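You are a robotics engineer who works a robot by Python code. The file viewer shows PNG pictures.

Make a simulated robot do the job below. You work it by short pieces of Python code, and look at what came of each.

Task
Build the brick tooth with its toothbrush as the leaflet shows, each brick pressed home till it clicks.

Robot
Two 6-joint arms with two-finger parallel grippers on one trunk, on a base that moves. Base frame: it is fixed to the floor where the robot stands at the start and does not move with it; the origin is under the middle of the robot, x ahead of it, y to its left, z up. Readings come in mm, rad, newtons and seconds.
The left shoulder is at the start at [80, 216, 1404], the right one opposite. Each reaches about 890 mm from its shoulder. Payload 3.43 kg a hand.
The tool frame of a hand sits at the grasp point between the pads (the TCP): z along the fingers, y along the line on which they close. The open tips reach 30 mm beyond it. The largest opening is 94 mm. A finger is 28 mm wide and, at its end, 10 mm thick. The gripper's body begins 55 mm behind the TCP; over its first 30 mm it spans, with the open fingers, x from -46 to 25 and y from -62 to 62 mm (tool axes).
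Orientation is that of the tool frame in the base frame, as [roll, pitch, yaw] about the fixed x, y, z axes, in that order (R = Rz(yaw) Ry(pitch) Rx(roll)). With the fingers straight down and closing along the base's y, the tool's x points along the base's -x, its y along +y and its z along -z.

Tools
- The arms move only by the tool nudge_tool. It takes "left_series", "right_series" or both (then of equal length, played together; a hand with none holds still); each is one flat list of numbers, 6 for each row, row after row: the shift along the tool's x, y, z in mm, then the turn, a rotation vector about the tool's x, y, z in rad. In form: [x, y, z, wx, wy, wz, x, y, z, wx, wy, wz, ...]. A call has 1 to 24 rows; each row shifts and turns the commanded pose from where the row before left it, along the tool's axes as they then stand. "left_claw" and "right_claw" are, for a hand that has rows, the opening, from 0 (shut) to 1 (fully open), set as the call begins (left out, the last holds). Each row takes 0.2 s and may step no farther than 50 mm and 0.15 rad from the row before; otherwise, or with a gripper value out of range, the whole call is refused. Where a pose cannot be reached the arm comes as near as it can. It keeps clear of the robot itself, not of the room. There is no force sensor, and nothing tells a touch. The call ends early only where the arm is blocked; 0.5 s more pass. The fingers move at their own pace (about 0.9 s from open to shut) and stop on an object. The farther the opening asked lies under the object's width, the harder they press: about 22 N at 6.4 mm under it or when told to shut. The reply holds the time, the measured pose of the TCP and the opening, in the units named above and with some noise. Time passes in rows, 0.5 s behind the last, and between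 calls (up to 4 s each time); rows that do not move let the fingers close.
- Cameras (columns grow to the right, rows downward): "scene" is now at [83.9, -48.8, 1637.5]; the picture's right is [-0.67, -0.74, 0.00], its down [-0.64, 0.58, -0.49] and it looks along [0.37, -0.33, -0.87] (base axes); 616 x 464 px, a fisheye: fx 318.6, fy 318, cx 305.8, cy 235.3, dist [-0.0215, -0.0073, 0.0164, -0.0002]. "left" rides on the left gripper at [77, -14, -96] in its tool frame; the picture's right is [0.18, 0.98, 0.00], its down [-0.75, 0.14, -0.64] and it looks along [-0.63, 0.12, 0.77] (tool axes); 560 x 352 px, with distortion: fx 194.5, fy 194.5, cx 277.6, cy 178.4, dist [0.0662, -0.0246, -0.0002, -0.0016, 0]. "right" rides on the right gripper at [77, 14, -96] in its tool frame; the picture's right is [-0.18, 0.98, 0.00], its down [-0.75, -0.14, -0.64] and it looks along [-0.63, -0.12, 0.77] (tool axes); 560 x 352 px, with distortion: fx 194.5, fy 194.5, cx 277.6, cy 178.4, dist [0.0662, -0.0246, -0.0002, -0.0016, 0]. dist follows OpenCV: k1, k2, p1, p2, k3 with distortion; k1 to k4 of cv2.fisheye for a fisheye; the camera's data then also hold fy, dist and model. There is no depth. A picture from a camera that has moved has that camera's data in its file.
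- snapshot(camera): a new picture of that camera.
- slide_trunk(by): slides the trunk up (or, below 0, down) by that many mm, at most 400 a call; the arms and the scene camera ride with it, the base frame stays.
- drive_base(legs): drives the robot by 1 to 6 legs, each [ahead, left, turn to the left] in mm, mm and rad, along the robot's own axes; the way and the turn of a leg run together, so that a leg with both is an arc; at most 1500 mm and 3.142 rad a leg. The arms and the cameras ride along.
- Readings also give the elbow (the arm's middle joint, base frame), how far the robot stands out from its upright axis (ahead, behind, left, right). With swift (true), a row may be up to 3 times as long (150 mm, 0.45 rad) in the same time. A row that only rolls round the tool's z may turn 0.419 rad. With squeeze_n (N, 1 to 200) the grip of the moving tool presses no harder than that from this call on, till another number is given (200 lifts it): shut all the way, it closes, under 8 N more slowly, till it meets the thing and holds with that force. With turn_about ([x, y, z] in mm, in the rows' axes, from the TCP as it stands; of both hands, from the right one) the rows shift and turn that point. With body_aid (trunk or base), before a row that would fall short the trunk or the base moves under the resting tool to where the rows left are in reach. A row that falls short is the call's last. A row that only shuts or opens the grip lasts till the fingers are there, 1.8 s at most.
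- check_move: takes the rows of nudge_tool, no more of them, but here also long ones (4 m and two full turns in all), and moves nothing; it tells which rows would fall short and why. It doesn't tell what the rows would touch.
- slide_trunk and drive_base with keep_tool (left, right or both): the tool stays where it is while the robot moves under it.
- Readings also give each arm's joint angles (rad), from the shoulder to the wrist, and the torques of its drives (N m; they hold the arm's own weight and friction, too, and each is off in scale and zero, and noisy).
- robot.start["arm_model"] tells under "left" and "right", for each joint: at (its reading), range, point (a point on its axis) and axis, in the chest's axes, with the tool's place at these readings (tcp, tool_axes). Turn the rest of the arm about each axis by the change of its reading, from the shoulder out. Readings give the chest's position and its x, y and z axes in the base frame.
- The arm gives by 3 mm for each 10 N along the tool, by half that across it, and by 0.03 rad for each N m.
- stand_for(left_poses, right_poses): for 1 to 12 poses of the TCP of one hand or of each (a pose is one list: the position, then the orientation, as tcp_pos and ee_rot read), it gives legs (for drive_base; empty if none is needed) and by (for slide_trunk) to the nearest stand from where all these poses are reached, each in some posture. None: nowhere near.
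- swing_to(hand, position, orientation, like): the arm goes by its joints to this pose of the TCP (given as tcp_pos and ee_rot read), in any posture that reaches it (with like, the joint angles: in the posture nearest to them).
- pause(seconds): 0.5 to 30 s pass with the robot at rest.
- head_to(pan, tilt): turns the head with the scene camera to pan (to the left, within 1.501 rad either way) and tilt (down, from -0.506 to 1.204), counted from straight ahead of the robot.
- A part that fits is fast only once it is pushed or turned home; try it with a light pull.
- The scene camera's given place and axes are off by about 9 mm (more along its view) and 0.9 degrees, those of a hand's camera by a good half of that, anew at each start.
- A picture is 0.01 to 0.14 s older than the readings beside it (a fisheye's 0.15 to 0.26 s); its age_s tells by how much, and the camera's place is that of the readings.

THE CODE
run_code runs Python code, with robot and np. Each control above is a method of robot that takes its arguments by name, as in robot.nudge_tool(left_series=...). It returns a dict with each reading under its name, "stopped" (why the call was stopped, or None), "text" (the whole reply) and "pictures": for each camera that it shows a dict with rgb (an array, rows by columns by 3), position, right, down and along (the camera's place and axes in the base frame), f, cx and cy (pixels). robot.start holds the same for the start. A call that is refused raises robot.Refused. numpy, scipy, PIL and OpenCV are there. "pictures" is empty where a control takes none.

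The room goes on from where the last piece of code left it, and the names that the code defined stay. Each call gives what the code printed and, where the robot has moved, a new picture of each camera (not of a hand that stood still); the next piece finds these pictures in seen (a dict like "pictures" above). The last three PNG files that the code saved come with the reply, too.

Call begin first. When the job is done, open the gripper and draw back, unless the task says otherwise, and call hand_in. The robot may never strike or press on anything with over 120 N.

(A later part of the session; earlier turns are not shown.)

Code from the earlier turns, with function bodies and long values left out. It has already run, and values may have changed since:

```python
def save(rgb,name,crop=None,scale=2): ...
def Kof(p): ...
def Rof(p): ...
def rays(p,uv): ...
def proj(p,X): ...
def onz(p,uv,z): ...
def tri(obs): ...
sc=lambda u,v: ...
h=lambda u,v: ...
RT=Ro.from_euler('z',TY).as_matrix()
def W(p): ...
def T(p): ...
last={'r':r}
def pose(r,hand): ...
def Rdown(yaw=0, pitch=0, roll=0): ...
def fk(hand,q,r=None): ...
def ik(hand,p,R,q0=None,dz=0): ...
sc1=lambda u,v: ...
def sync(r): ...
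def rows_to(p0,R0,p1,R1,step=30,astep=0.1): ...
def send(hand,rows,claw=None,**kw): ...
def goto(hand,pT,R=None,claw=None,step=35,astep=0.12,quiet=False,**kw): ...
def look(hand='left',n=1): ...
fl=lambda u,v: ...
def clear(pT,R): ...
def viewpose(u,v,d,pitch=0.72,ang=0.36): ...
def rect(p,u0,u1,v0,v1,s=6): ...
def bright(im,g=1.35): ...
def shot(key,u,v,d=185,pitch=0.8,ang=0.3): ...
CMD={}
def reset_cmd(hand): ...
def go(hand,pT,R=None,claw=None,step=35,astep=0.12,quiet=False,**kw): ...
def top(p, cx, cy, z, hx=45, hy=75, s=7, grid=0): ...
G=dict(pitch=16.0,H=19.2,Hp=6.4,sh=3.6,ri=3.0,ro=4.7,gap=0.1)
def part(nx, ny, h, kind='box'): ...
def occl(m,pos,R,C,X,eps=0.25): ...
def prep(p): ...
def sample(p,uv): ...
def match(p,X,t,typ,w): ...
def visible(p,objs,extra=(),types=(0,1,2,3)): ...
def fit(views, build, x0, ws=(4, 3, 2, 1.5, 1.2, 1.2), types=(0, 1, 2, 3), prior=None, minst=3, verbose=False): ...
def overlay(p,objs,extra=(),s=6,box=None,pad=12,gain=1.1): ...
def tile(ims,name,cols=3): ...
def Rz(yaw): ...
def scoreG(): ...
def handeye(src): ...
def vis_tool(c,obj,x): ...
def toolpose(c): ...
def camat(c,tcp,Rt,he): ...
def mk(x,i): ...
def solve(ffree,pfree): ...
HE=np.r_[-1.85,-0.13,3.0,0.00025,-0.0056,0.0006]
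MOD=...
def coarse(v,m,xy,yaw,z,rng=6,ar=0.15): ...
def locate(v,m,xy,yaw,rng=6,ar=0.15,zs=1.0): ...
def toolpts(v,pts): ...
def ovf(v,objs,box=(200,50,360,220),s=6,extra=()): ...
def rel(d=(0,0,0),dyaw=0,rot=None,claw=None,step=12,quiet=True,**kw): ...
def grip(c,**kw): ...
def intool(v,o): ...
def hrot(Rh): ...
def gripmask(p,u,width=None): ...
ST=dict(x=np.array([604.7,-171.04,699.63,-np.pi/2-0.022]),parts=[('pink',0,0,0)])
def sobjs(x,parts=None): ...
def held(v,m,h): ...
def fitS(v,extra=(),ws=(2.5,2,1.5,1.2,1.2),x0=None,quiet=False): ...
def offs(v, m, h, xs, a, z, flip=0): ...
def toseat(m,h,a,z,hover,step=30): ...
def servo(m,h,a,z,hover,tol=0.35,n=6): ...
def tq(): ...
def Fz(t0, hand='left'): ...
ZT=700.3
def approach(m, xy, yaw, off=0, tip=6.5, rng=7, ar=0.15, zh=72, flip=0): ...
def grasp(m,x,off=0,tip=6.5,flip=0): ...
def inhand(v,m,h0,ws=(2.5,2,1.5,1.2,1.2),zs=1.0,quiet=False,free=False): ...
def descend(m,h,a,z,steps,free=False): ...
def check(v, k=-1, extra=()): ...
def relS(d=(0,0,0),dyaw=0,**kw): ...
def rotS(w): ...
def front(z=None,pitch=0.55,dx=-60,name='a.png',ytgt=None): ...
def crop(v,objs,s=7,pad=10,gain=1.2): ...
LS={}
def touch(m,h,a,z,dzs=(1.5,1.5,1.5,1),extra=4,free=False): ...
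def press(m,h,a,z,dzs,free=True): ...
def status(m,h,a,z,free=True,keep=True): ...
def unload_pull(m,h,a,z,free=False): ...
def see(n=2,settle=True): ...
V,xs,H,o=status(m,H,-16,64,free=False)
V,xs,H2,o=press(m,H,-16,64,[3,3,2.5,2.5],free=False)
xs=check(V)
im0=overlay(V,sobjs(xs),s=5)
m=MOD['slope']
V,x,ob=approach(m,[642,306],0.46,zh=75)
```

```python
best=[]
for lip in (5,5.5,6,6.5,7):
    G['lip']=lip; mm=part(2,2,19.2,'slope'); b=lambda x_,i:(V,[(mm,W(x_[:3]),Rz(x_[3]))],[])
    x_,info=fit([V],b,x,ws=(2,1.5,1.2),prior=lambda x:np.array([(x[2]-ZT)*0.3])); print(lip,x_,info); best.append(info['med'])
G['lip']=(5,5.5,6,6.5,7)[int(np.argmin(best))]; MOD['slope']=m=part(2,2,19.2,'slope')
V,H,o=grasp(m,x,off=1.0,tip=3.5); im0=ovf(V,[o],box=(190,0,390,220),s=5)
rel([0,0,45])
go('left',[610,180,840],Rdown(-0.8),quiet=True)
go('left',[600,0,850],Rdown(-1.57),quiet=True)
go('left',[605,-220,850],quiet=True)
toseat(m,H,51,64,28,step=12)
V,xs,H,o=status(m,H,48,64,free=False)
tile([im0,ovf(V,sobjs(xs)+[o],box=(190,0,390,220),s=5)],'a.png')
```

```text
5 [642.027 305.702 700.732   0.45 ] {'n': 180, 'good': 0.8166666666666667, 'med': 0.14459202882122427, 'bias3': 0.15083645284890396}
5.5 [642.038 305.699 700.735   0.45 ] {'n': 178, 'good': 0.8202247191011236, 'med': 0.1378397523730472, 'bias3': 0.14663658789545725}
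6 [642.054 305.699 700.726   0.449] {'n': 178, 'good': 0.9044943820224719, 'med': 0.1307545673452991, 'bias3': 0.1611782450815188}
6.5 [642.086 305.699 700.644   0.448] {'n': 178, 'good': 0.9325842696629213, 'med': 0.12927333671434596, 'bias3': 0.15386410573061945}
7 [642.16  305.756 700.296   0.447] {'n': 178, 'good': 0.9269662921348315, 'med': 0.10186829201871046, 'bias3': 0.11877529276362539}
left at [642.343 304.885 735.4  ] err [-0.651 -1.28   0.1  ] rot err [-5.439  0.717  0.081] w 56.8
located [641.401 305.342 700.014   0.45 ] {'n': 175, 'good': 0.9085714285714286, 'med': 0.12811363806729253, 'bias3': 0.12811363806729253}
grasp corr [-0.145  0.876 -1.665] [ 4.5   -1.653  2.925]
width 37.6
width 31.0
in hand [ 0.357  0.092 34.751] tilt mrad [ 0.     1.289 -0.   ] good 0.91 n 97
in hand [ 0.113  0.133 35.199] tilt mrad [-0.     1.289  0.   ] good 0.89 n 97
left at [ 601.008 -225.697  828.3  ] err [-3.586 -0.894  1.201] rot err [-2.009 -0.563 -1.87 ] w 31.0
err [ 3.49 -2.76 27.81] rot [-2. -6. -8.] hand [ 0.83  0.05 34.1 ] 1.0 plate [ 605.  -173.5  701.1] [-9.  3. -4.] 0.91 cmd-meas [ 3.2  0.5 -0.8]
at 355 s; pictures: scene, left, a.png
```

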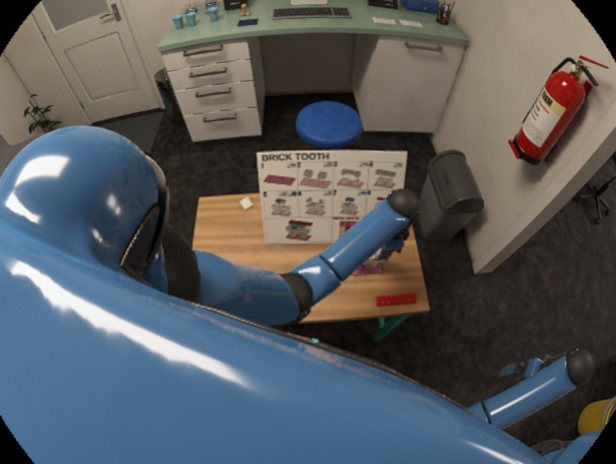

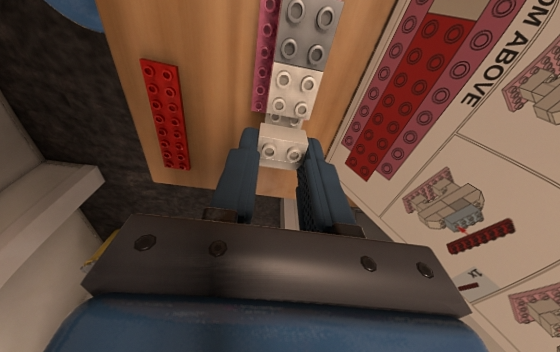

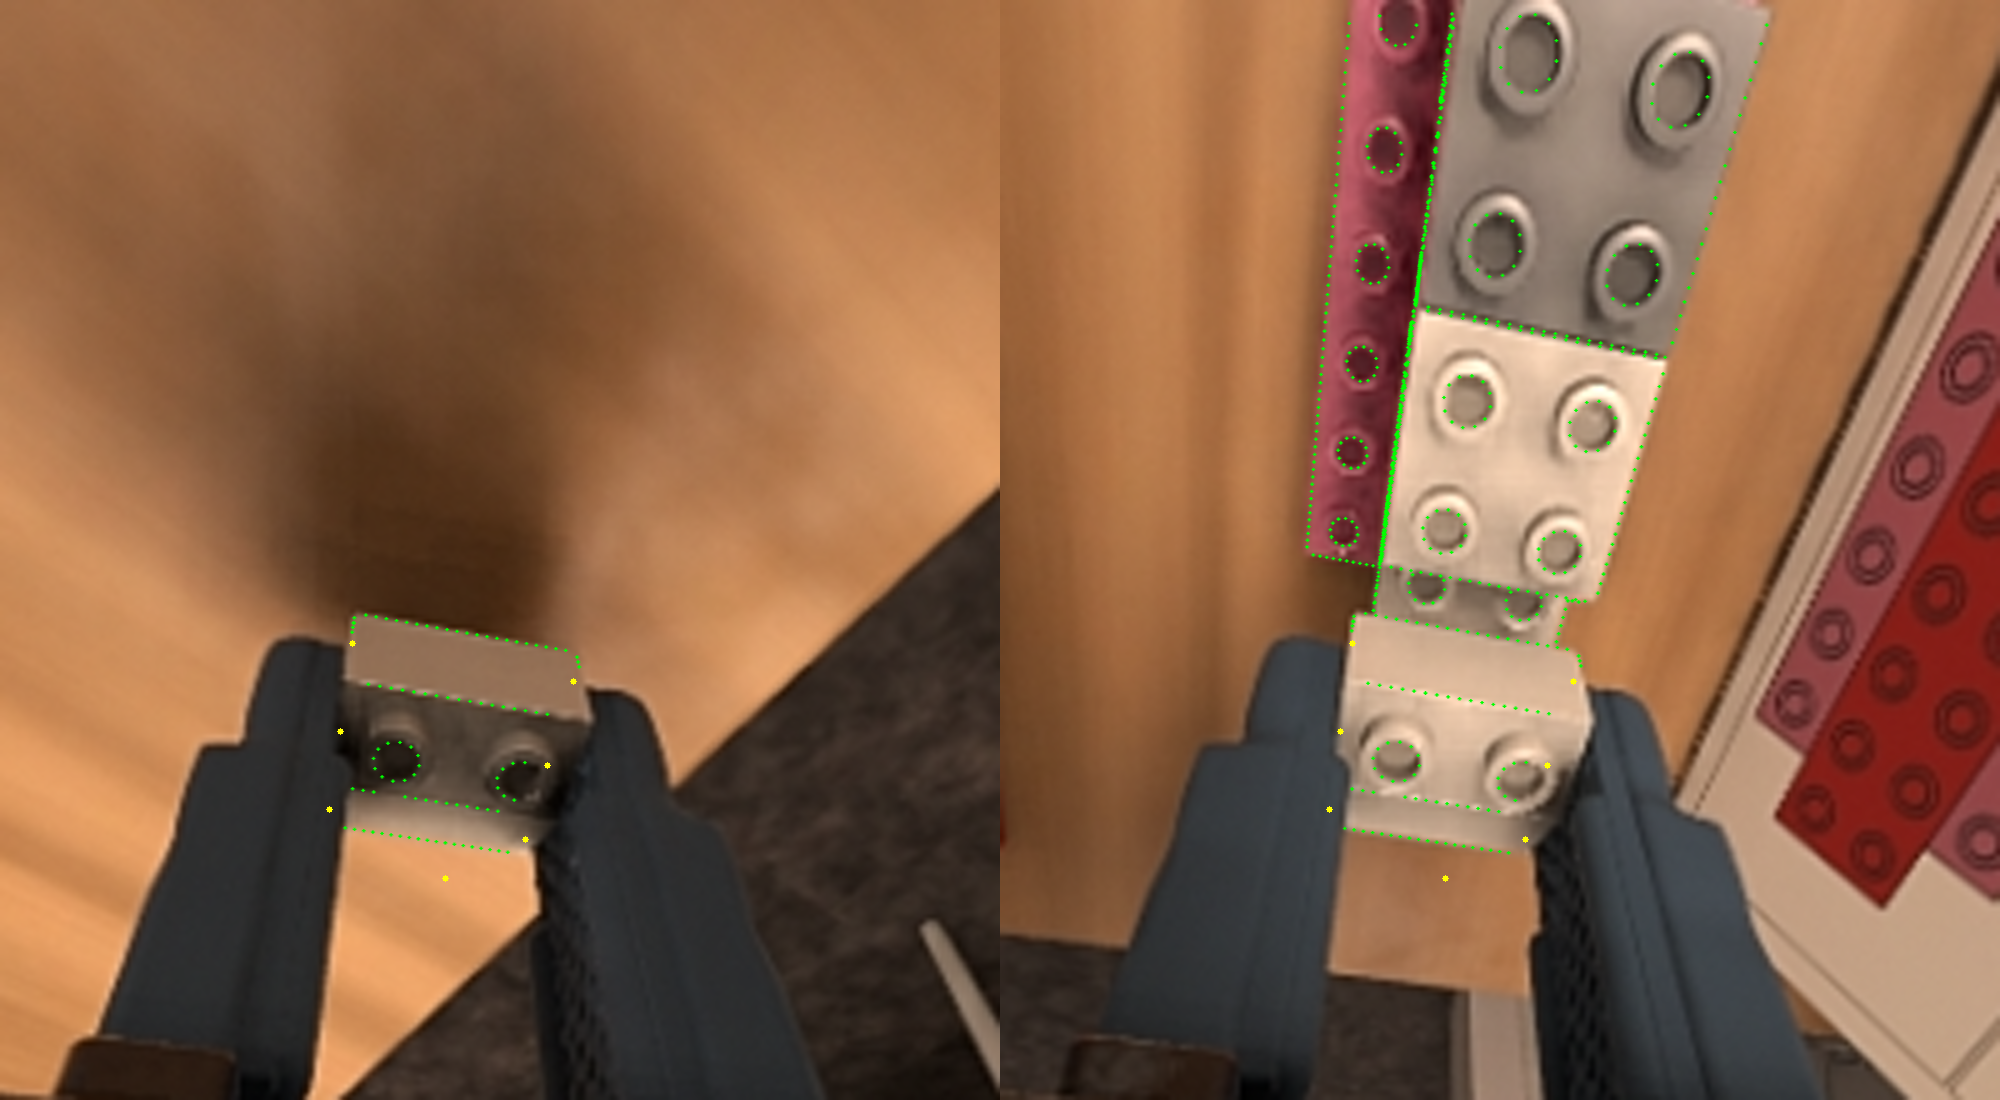

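```python
H=(np.array([0.5,0.08,34.6]),H[1])
relS([-0.8,2.5,0],dyaw=0.005); V,xs,H,o=status(m,H,48,64,free=False)
assert LS['e'][0]>1.2 and abs(LS['e'][1])<1.3
relS([0,0,-17],step=6); V,xs,H,o=status(m,H,48,64,free=False)
V,xs,e,er=servo(m,H,48,64,6.8,tol=0.45,n=3)
V,xs,H2,o=touch(m,H,48,64,extra=2)
tile([ovf(V,sobjs(xs)+[o],box=(190,0,390,220),s=5)],'a.png')
```

```text
err [ 2.17 -0.76 28.59] rot [ 1. -3. -2.] hand [ 0.81  0.05 34.1 ] 1.0 plate [ 606.6 -173.9  700.1] [-14.   2.  -1.] 0.92 cmd-meas [ 2.1  0.6 -0.1]
err [ 1.67 -0.55 10.76] rot [ 1. -4. -1.] hand [ 1.5  -0.   33.15] 1.0 plate [ 606.7 -173.1  700.8] [-14.   2.  -1.] 0.91 cmd-meas [ 1.8 -0.7  0.1]
struct [ 606.582 -173.127  700.754] yaw -13.7 {'n': 391, 'good': 0.9258312020460358, 'med': 0.13965349098529, 'bias3': -0.026845528330349082}
 err [ 1.689 -0.568 10.768] rot [ 1.393 -3.825 -1.318] good 0.93 n 391
 err [ 1.794 -0.433  7.576] rot [ 1.395 -3.805 -0.642] good 0.92 n 387
 err [ 0.045 -0.282  7.264] rot [ 1.614 -2.731 -0.706] good 0.95 n 395
err [ 0.04 -0.29  7.26] rot [ 2. -3. -1.] hand [ 1.19  0.12 33.61] 1.0 plate [ 605.8 -174.   699.8] [-14.   1.   0.] 0.95 cmd-meas [2.8 1.2 0.6]
err [ 0.21 -0.16  6.35] rot [ 2. -2. -1.] hand [ 1.34  0.09 33.37] 1.0 plate [ 605.7 -173.4  700.5] [-15.   1.  -0.] 0.96 cmd-meas [ 3.   0.7 -0.7]
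err [ 0.35 -0.01  5.11] rot [ 2. -2. -0.] hand [ 1.49  0.01 33.13] 1.0 plate [ 606.8 -173.8  699.9] [-14.   1.  -0.] 0.95 cmd-meas [ 1.9  1.4 -0.4]
err [0.43 0.11 3.28] rot [ 2. -2.  0.] hand [ 1.29 -0.04 33.4 ] 1.0 plate [ 606.5 -173.3  700.8] [-15.   1.  -0.] 0.95 cmd-meas [ 2.1  1.3 -0.9]
err [0.4  0.12 2.95] rot [ 2. -4.  0.] hand [ 1.33 -0.05 33.34] 1.0 plate [ 606.6 -173.   700.8] [-15.   1.  -0.] 0.95 cmd-meas [ 2.   1.3 -1.6]
err [0.4  0.12 2.94] rot [ 2. -4.  0.] hand [ 1.31 -0.05 33.36] 1.0 plate [ 606.6 -173.7  699.7] [-14.   2.   0.] 0.95 cmd-meas [ 2.   2.5 -0.5]
err [0.4  0.12 2.91] rot [ 2. -4.  0.] hand [ 1.33 -0.05 33.33] 1.0 plate [ 606.6 -173.7  699.7] [-14.   2.   0.] 0.95 cmd-meas [ 2.   2.9 -0.5]
at 366 s; pictures: scene, left, a.png
```

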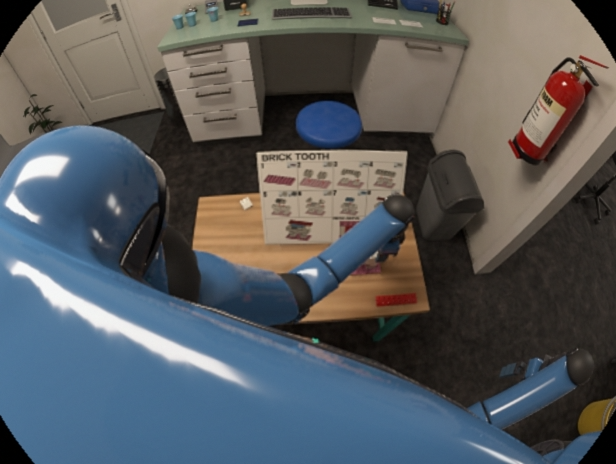

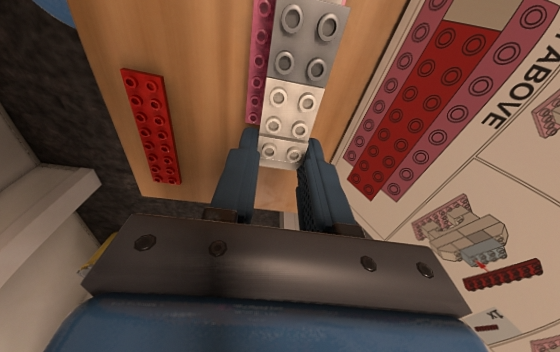

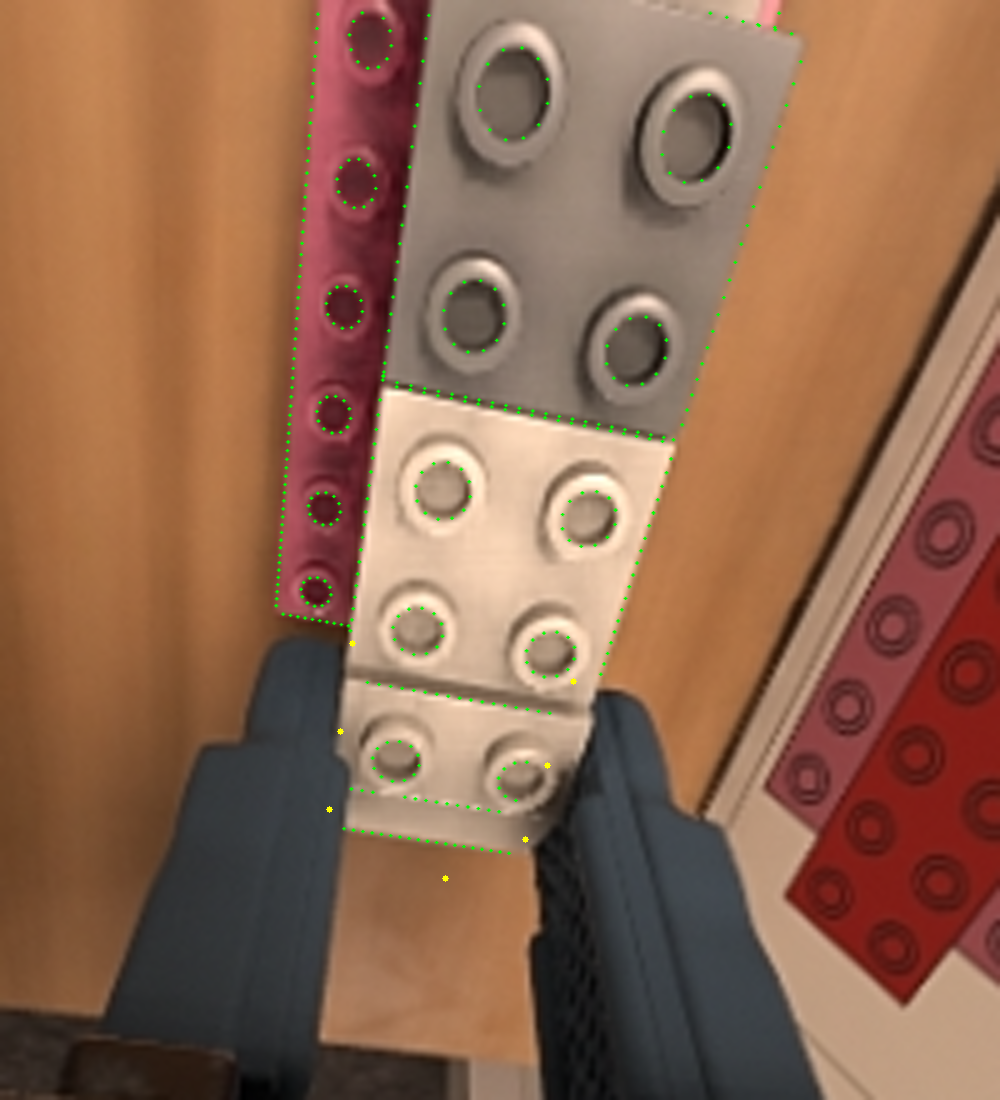

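```python
rel([0,-1.2,0])
V,xs,H2,o=press(m,H,48,64,[3,3,2.5,2.5],free=False)
tile([ovf(V,sobjs(xs)+[o],box=(190,0,390,220),s=5)],'a.png')
```

```text
err [0.43 0.11 2.55] rot [ 3. -2.  1.] hand [ 1.36 -0.05 33.3 ] 1.0 plate [ 606.3 -172.7  699.6] [-15.   2.  -0.] 0.95 cmd-meas [ 2.3  0.7 -3. ]
err [0.46 0.11 2.18] rot [ 4. -3.  1.] hand [ 1.31 -0.03 33.38] 1.0 plate [ 606.2 -172.9  699.6] [-16.   2.  -0.] 0.96 cmd-meas [ 2.5  1.  -5.6]
err [ 0.45  0.09 -0.36] rot [ 4. -3.  0.] hand [ 0.26  0.03 34.79] 1.0 plate [ 605.8 -173.8  699.9] [-15.   1.   1.] 0.95 cmd-meas [ 2.9  1.8 -5.9]
err [ 0.45  0.1  -0.38] rot [ 4. -3.  0.] hand [ 0.26  0.02 34.77] 1.0 plate [ 605.8 -173.8  699.9] [-15.   1.   1.] 0.94 cmd-meas [ 2.9  1.8 -8.4]
at 371 s; pictures: scene, left, a.png
```

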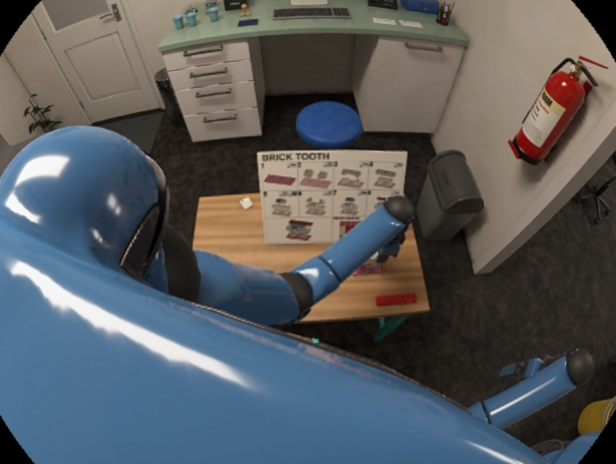

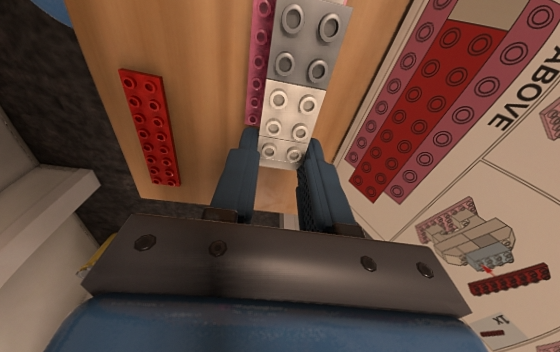

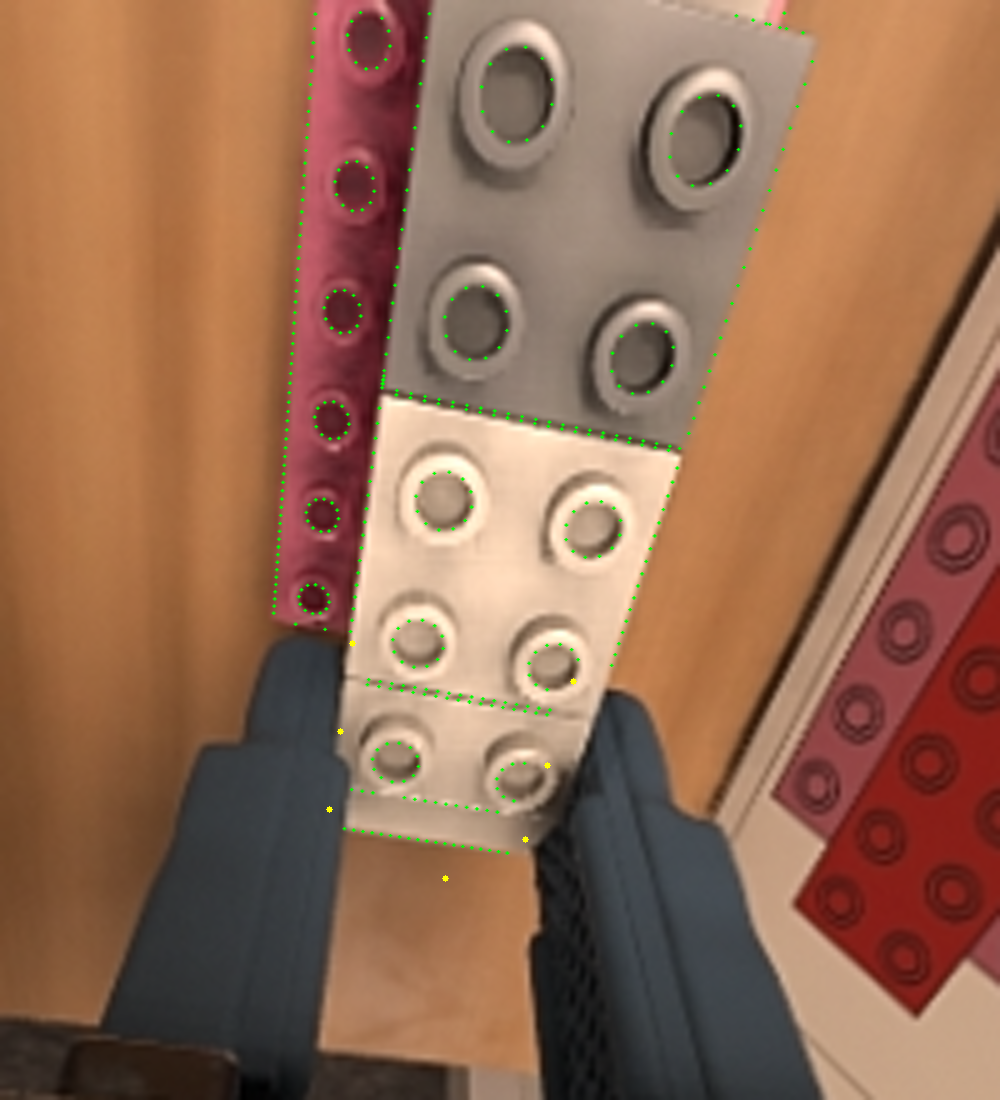

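```python
def unload_pull(m,h,a,z,free=False):
    v=see(); d=T(v['tcp'])-T(CMD['left'][0]); up=d[2]; print('unload',d)
    rel([d[0]*0.3,d[1]*0.4,up-1.5],step=3); v,xs,h,o=status(m,h,a,z,free)
    rel([0,0,4],step=2); v,xs2,h,o=status(m,h,a,z,free)
    rel([0,0,-4],step=2); grip(0.5); rel([0,0,40],step=15)
unload_pull(m,H,48,64)
ST['parts'].append(('slope',48,64,0))
V=see(); xs=check(V); ST['x']=np.r_[xs[:2],699.9,xs[3]]
go('left',[595,0,850],quiet=True)
go('left',[640,280,830],Rdown(-1.57),claw=1,quiet=True)
go('left',[780,290,830],Rdown(-1.57,0.75),quiet=True)
VA=see()
go('left',[830,290,800],Rdown(-1.8,0.75),quiet=True)
VC=see()
save(bright(VA['rgb'][::-1,::-1],1.2),'a.png',None,2.5); save(bright(VC['rgb'][::-1,::-1],1.2),'b.png',None,2.5)
```

```text
unload [-2.861 -1.855  8.39 ]
err [ 0.45  0.08 -0.34] rot [ 4. -3.  0.] hand [ 0.34  0.04 34.66] 1.0 plate [ 604.5 -173.4  699.9] [-16.   1.   1.] 0.95 cmd-meas [ 3.3  0.6 -1.6]
err [ 0.45  0.09 -0.32] rot [ 4. -3.  0.] hand [ 0.3   0.03 34.72] 1.0 plate [ 604.7 -173.5  702.7] [-16.   2.   1.] 0.95 cmd-meas [ 3.1  0.8 -0.3]
width 47.0
check ('slope', 48, 64, 0) shift [ 0.01 -0.12  0.77] struct [ 605.2 -173.5  700.1] [-14.   2.   1.] good 0.94
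!! ['left hand out of reach, approached as far as the arm can: row 2 (row 2: the arm is stretched; short by 27.0 mm and 0.105 rad)']
at 385 s; pictures: scene, left, a.png, b.png
```

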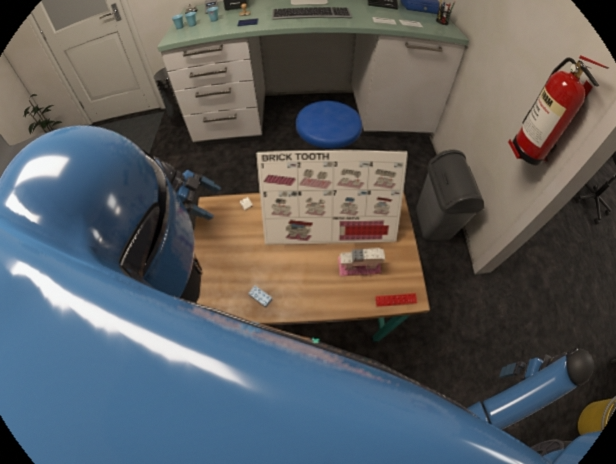

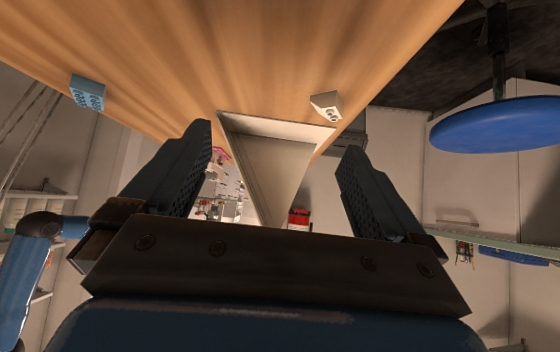

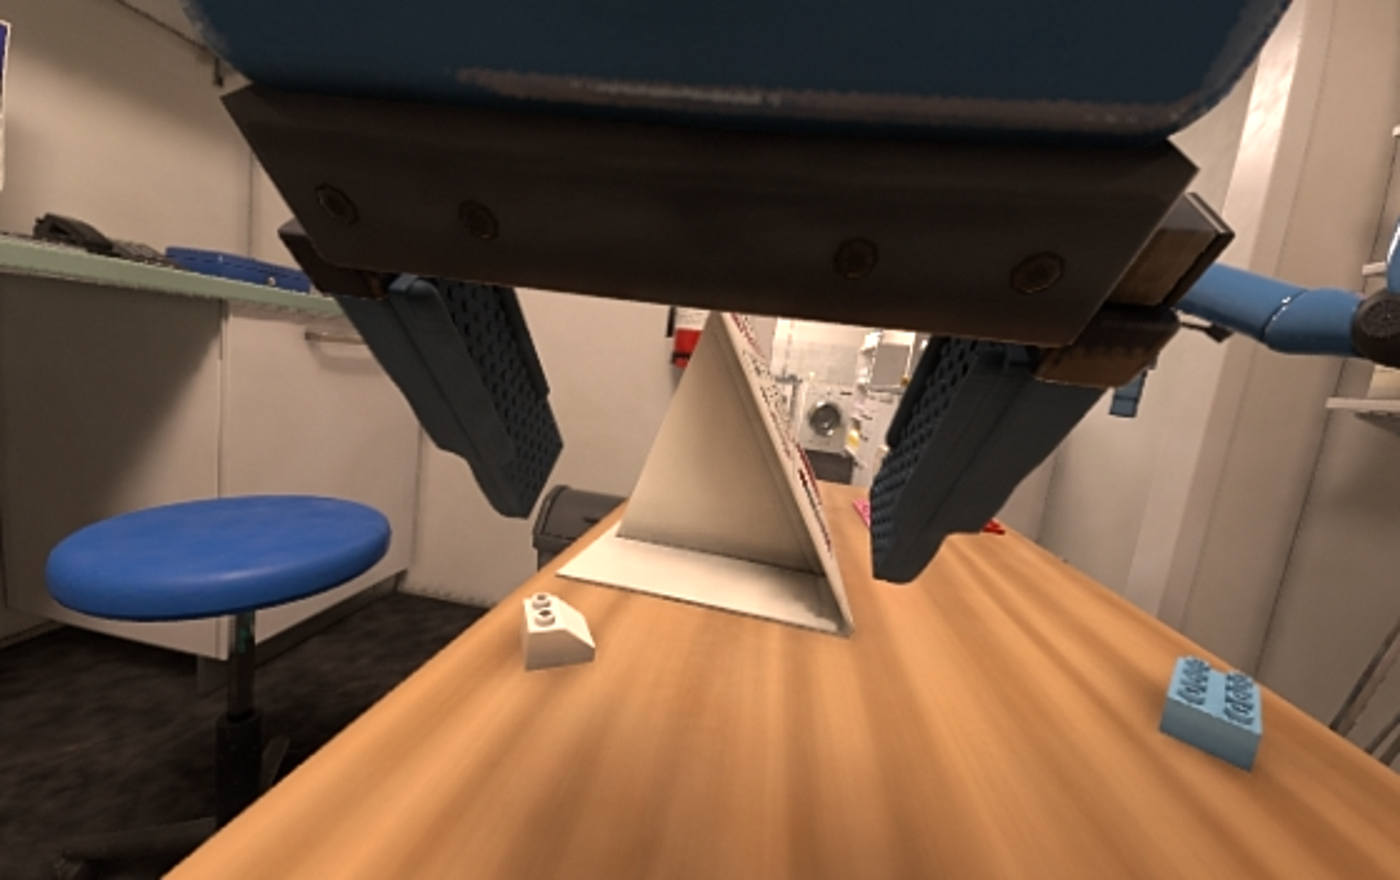

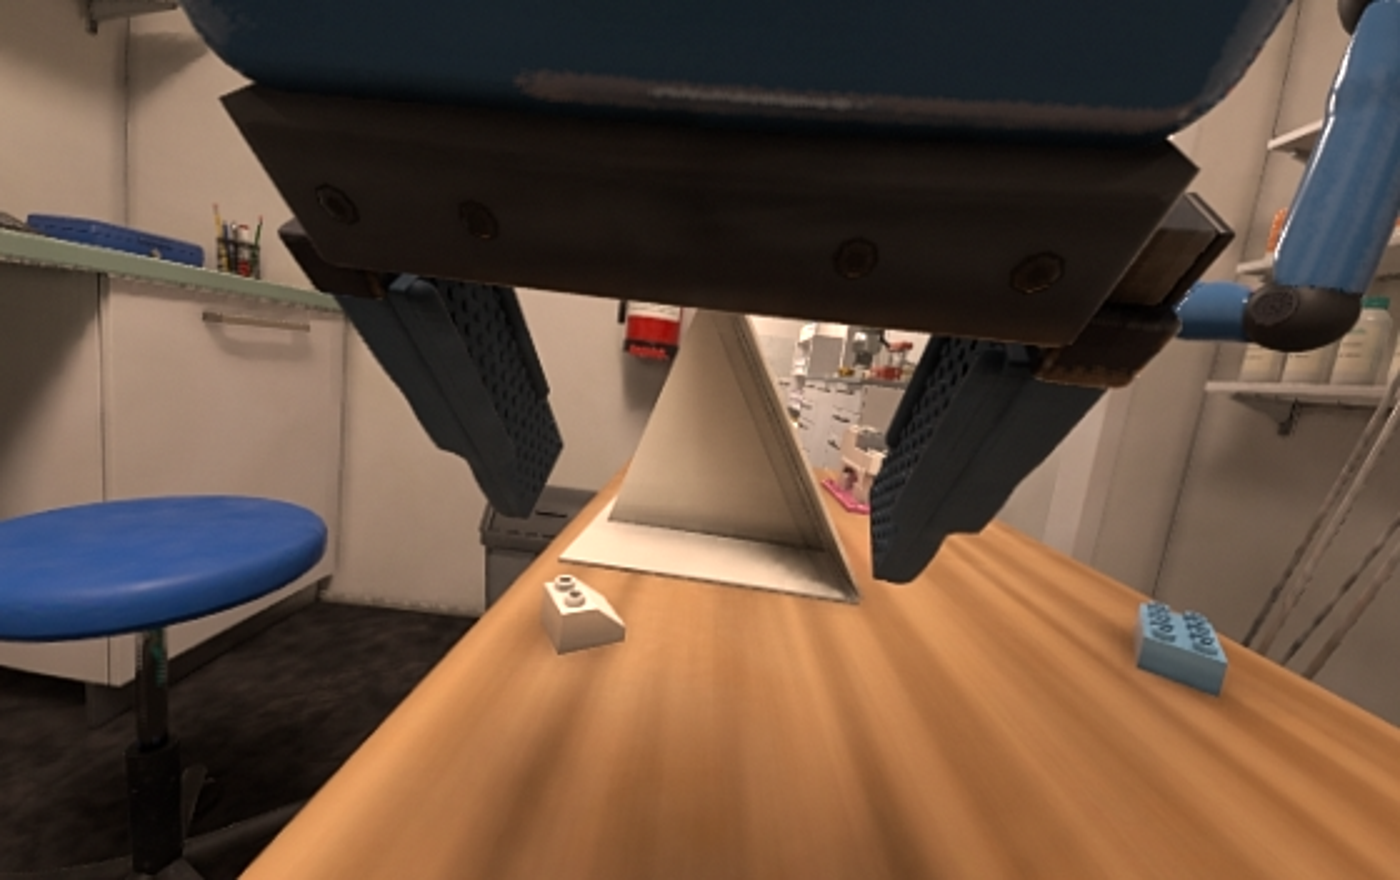

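```python
v=see(); CMD['left']=(v['tcp'],v['Rt']); print(T(v['tcp']),last['r']['left_joint angles'])
go('left',[770,290,830],Rdown(-1.8,0.5))
v=see(); CMD['left']=(v['tcp'],v['Rt'])
go('left',[790,280,810],Rdown(-1.8,0.0))
print('corner',T(onz(VA,fl(852,637),700)[0]),T(onz(VA,fl(556,575),702)[0]),'fin',T(onz(VA,fl(616,537),703)[0]))
print('slope',T(onz(VA,fl(545,612),723.5)[0]),T(onz(VA,fl(540,598),723.5)[0]))
edge=np.array([[692,115,701]])+np.linspace(0,1,60)[:,None]*np.array([[140,-3,265]])
def armclear(pT,R):
    q,err=ik('left',W(pT),R); tcp,A,pts=fk('left',q); pts=[T(p) for p in pts]; out=[]
    for a,b in[(pts[3],pts[5]),(pts[5],pts[6]),(pts[6],T(tcp-A[:,2]*85))]:
        seg=a+np.linspace(0,1,40)[:,None]*(b-a); out.append(np.linalg.norm(seg[:,None]-edge[None],axis=2).min())
    box=np.array([[x,y,z] for x in(-46,25) for y in np.linspace(-62,62,9) for z in(-55,-85,-130)])@(RT.T@R).T+pT
    return np.round(q,2),round(err,2),np.round(out),np.linalg.norm(box[:,None]-edge[None],axis=2).min()
for z in(734,770):
    for pit in(0,0.15,0.25): print(z,pit,armclear(np.array([852,183,z]),Rdown(-2.605,pit)))
# arm thickness from the scene picture
r=last['r']; tcp,A,pts=fk('right',r['right_joint angles']); Sx=seen['scene']
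print(proj(Sx,pts[5]),np.linalg.norm(pts[5]-Sx['position']))
save(Sx['rgb'],'a.png',(460,310,616,440),6)
```

```text
[806.335 286.137 815.951] [1.115, 0.873, 0.0, 0.197, 0.578, -1.576, -2.358]
left at [769.971 290.063 827.6  ] err [-0.029  0.063 -2.4  ] rot err [-3.439 -1.531  0.654] w 93.9
left at [790.546 280.548 810.5  ] err [0.546 0.548 0.5  ] rot err [-3.309  3.431  1.402] w 93.9
corner [694.478 113.244 700.   ] [885.041 110.11  702.   ] fin [871.037  28.243 703.   ]
slope [854.625 192.722 723.5  ] [862.963 181.047 723.5  ]
734 0 (array([ 0.67,  0.58,  0.  ,  0.69,  0.  , -1.26, -2.67]), 0.0, array([69., 77., 94.]), np.float64(48.6557264434019))
734 0.15 (array([ 0.69,  0.82,  0.  ,  0.22,  0.07, -1.16, -2.73]), 3.39, array([ 83., 100., 110.]), np.float64(64.56392389643507))
734 0.25 (array([ 0.71,  0.82,  0.  ,  0.22,  0.11, -1.22, -2.75]), 15.76, array([ 90., 107., 112.]), np.float64(76.23934799852333))
770 0 (array([ 0.67,  0.52,  0.  ,  0.91,  0.  , -1.43, -2.67]), 0.0, array([71., 74., 84.]), np.float64(34.20742728424842))
770 0.15 (array([ 0.7 ,  0.65,  0.  ,  0.66,  0.07, -1.45, -2.71]), 0.0, array([ 86.,  97., 102.]), np.float64(50.30317490345869))
770 0.25 (array([ 0.71,  0.87,  0.  ,  0.22,  0.11, -1.32, -2.75]), 0.43, array([100., 112., 114.]), np.float64(61.685194302700566))
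[[576.42  376.527]] 727.1545538666603
at 389 s; pictures: scene, left, a.png
```

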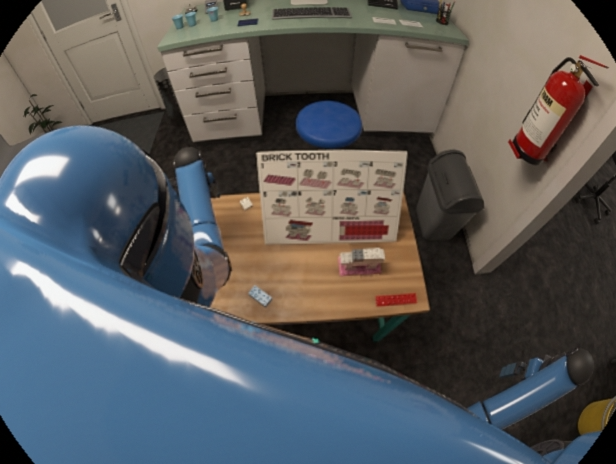

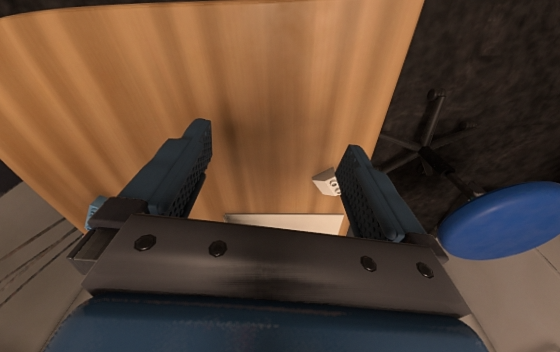

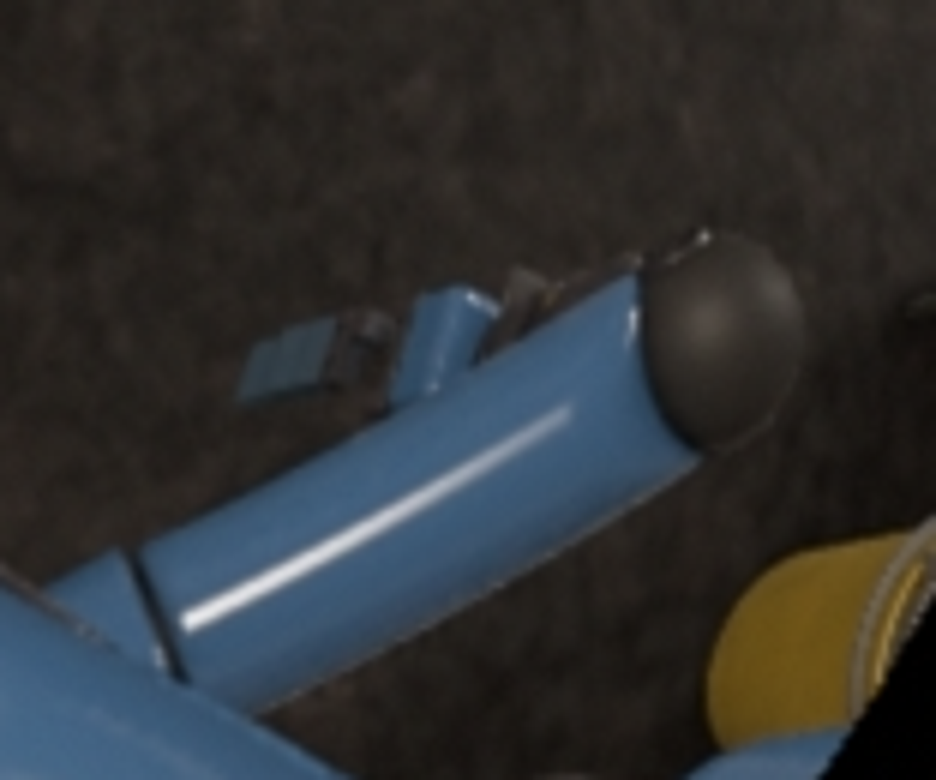

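```python
go('left',[845,270,775],Rdown(-2.605),claw=0.55,quiet=True)
go('left',[850,225,765],step=20,quiet=True)
V,x,ob=approach(m,[852,183],-2.605,zh=64)
tile([overlay(V,ob,s=10)],'a.png')
```

```text
left at [851.688 184.267 763.1  ] err [-0.312  1.267 -1.2  ] rot err [2.576 2.697 0.406] w 57.0
located [851.631 180.824 700.249  -2.582] {'n': 199, 'good': 0.8693467336683417, 'med': 0.11893720326852486, 'bias3': -0.007481079181412912}
at 393 s; pictures: scene, left, a.png
```

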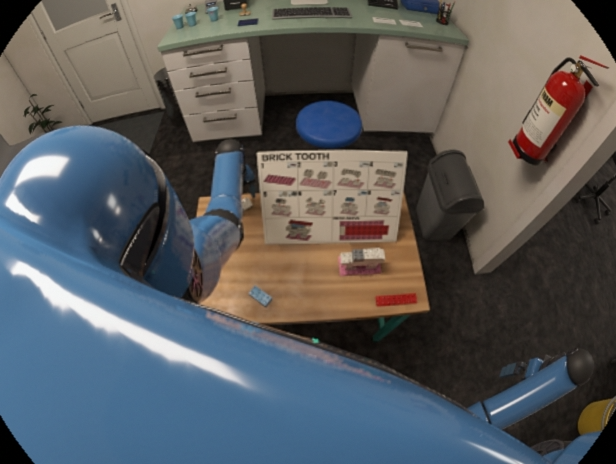

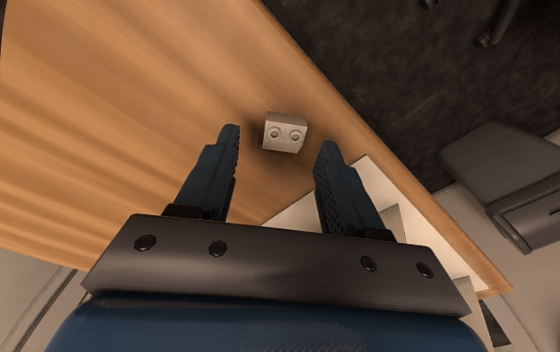

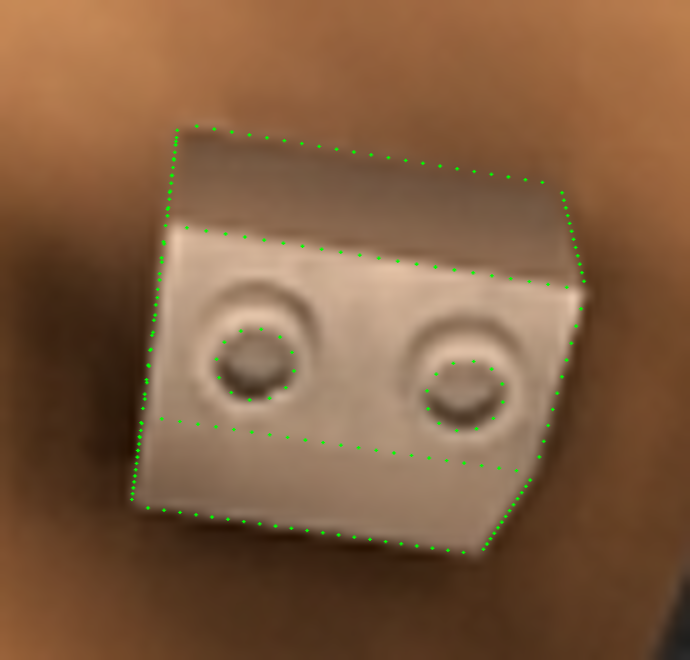

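```python
V,H,o=grasp(m,x,off=1.0,tip=3.5); im0=ovf(V,[o],box=(190,0,390,220),s=5)
go('left',[845,270,775],step=25,quiet=True)
go('left',[700,270,820],Rdown(-1.3),quiet=True)
go('left',[600,200,830],Rdown(0),quiet=True)
go('left',[590,50,845],Rdown(1.556),quiet=True)
def toseat(m,h,a,z,hover,step=30,flip=0):
    _,ps,Rs=sobjs(ST['x'],[('pink',a,z+hover,0)])[0]; R=Rdown(ST['x'][3]+np.pi*flip); return go('left',T(ps-R@h[0]),R,step=step)
toseat(m,H,-52,64,42,flip=1); toseat(m,H,-52,64,29,step=12,flip=1)
V,xs,H,o=status(m,H,-48,64,free=False)
tile([im0,ovf(V,sobjs(xs)+[o],box=(190,0,390,220),s=5)],'a.png')
```

```text
left at [851.59  181.503 736.2  ] err [0.805 1.21  0.9  ] rot err [-0.241  3.388 -1.987] w 57.0
located [852.367 180.762 701.353  -2.582] {'n': 195, 'good': 0.8871794871794871, 'med': 0.1022257652839624, 'bias3': -0.008840482217821459}
grasp corr [ 0.77  -1.223 -1.191] [-0.759 -3.472  1.108]
width 37.7
width 31.0
in hand [ 0.363 -0.051 34.263] tilt mrad [0.    3.067 0.   ] good 0.90 n 96
in hand [ 0.534 -0.088 34.006] tilt mrad [-0.     3.067 -0.   ] good 0.96 n 95
left at [ 605.037 -118.88   839.7  ] err [-0.801  2.05  -0.206] rot err [ 1.009  0.578 -2.318] w 31.0
left at [ 606.475 -118.411  826.3  ] err [ 0.637  2.519 -0.606] rot err [ 1.025  1.576 -4.318] w 31.0
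err [-6.93  0.42 28.42] rot [-1. -5. -4.] hand [-0.14 -0.06 34.82] 3.0 plate [ 605.3 -173.9  699.7] [-14.   3.   0.] 0.89 cmd-meas [-0.7 -2.2  0.6]
at 412 s; pictures: scene, left, a.png
```

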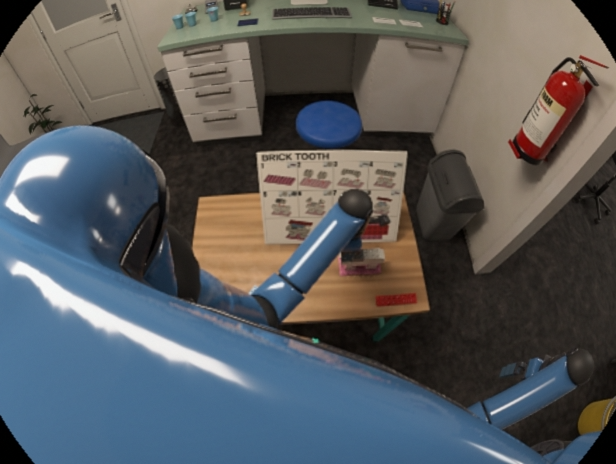

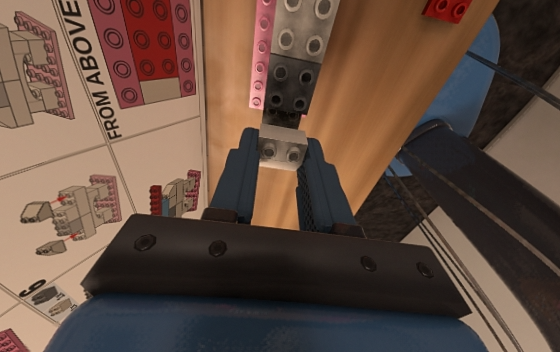

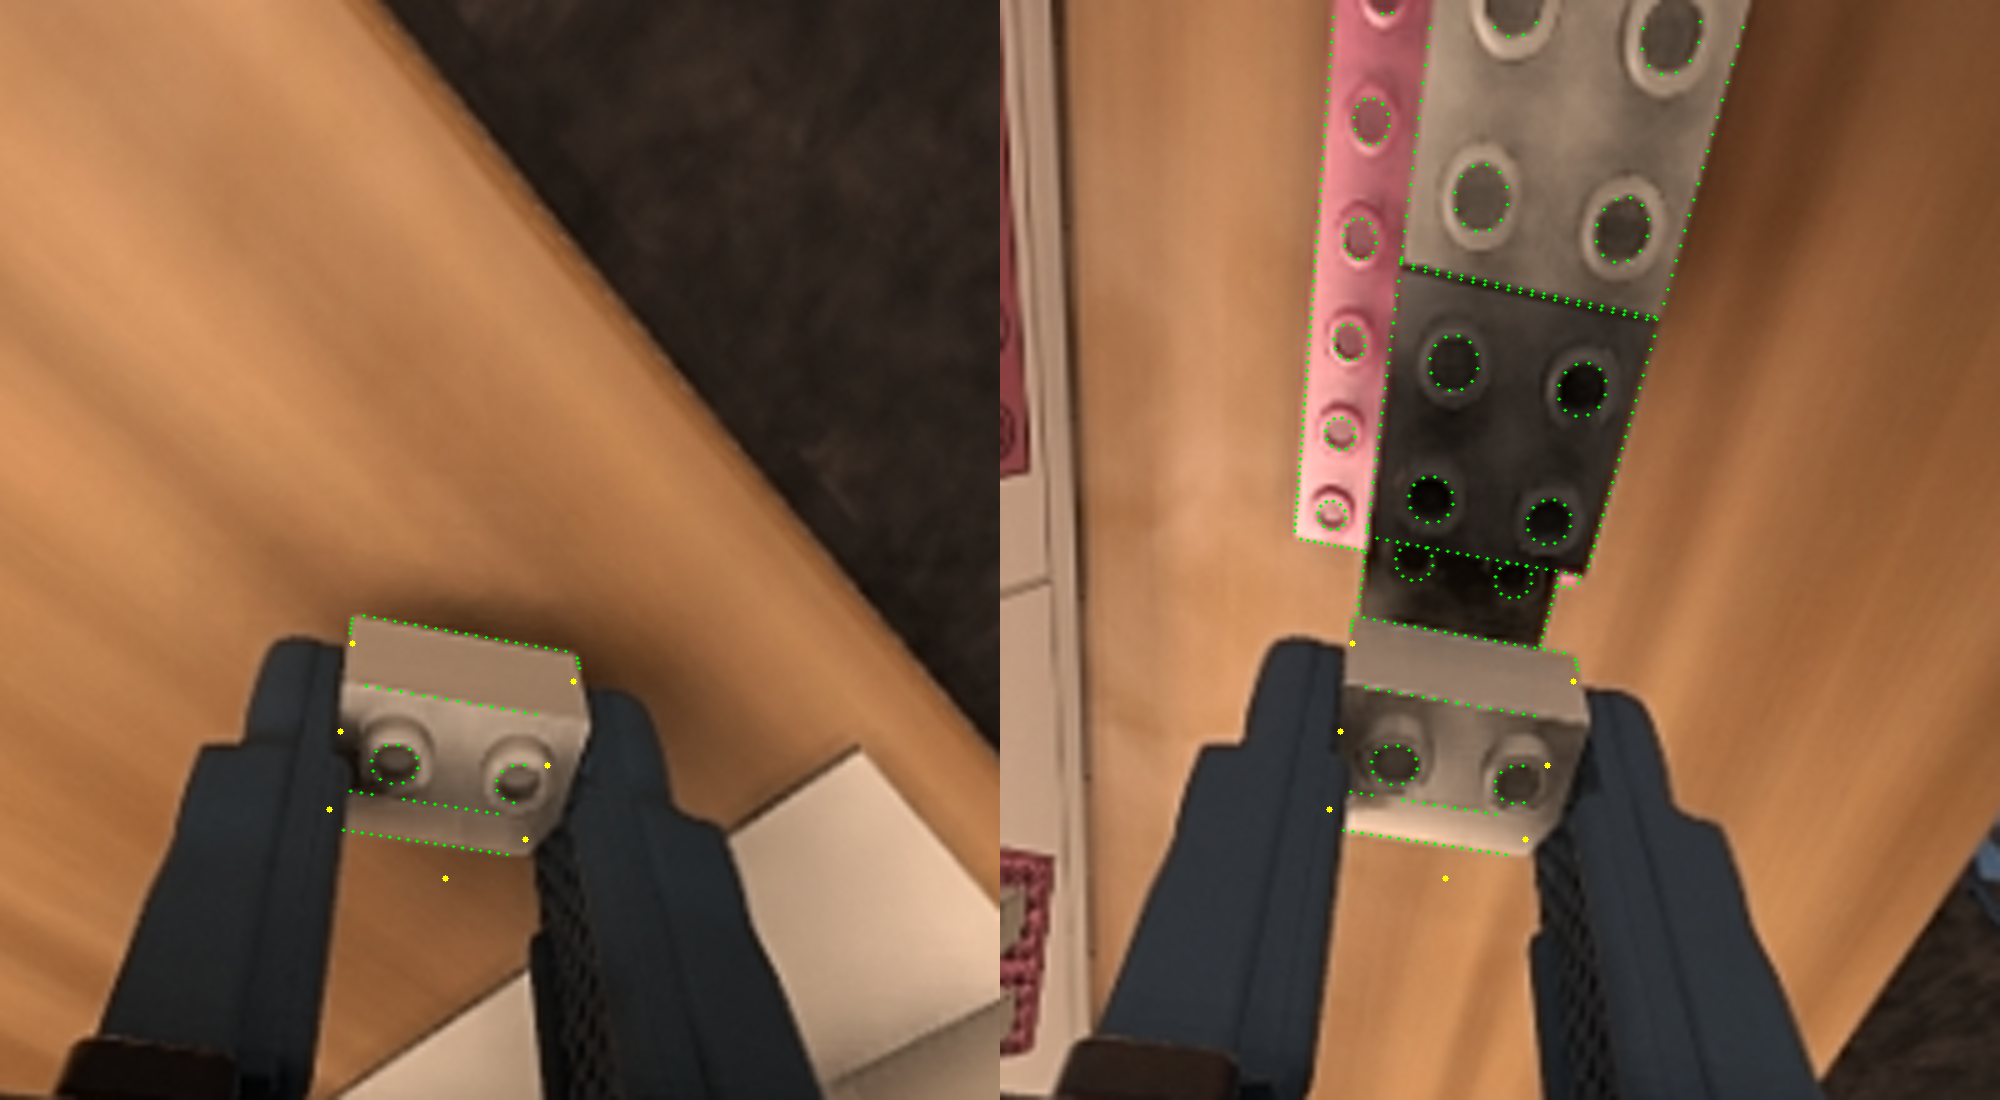

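```python
H=(np.array([0.4,-0.05,34.2]),H[1])
relS([4,-0.3,0],dyaw=0.003); V,xs,H,o=status(m,H,-48,64,free=False)
assert LS['e'][0]<-1.2 and abs(LS['e'][1])<1.3
relS([0,0,-17],step=6); V,xs,H,o=status(m,H,-48,64,free=False)
V,xs,e,er=servo(m,H,-48,64,6.8,tol=0.45,n=3)
V,xs,H2,o=touch(m,H,-48,64,extra=1)
tile([ovf(V,sobjs(xs)+[o],box=(190,0,390,220),s=5)],'a.png')
```

```text
err [-3.23 -0.12 28.63] rot [-1. -5. -4.] hand [-0.23 -0.   34.97] 3.0 plate [ 604.4 -173.6  699.8] [-14.   3.  -0.] 0.86 cmd-meas [ 0.5 -2.7  0.1]
err [-3.04 -0.99 11.61] rot [-1. -5. -3.] hand [-0.67  0.12 35.62] 3.0 plate [ 605.4 -174.4  700.2] [-15.   4.  -0.] 0.89 cmd-meas [ 0.2 -1.7 -0.3]
struct [ 605.387 -174.315  700.19 ] yaw -14.5 {'n': 377, 'good': 0.8806366047745358, 'med': 0.1498665528982712, 'bias3': 0.03311321473276885}
 err [-3.007 -0.939 11.658] rot [-0.842 -5.408 -2.585] good 0.88 n 377
 err [-0.588 -0.703  7.015] rot [-1.095 -4.002 -3.46 ] good 0.91 n 391
 err [-0.455 -0.253  6.565] rot [-1.386 -4.151  6.103] good 0.90 n 397
err [-0.47 -0.27  6.6 ] rot [-1. -4.  6.] hand [ 0.73 -0.14 33.68] 3.0 plate [ 604.8 -173.6  700.4] [-14.   2.   1.] 0.90 cmd-meas [ 0.9 -2.9  0.2]
err [-0.31 -0.13  5.75] rot [-2. -3. -2.] hand [ 1.   -0.15 33.3 ] 3.0 plate [ 605.  -174.   699.7] [-15.   2.   1.] 0.91 cmd-meas [ 0.7 -2.7  0.2]
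err [0.12 0.09 4.22] rot [-2. -3. -3.] hand [ 0.59 -0.05 33.88] 3.0 plate [ 605.  -173.7  699.8] [-13.   2.   1.] 0.91 cmd-meas [ 0.6 -2.7  0.1]
err [0.11 0.09 3.69] rot [-1. -4. -2.] hand [ 0.18 -0.08 34.48] 3.0 plate [ 605.  -173.7  699.9] [-13.   3.   1.] 0.91 cmd-meas [ 0.6 -2.7 -0.9]
err [0.12 0.09 3.5 ] rot [-1. -3. -2.] hand [ 0.25 -0.08 34.37] 3.0 plate [ 605.6 -174.7  699.7] [-14.   2.   2.] 0.91 cmd-meas [-0.2 -1.8 -1.5]
at 421 s; pictures: scene, left, a.png
```

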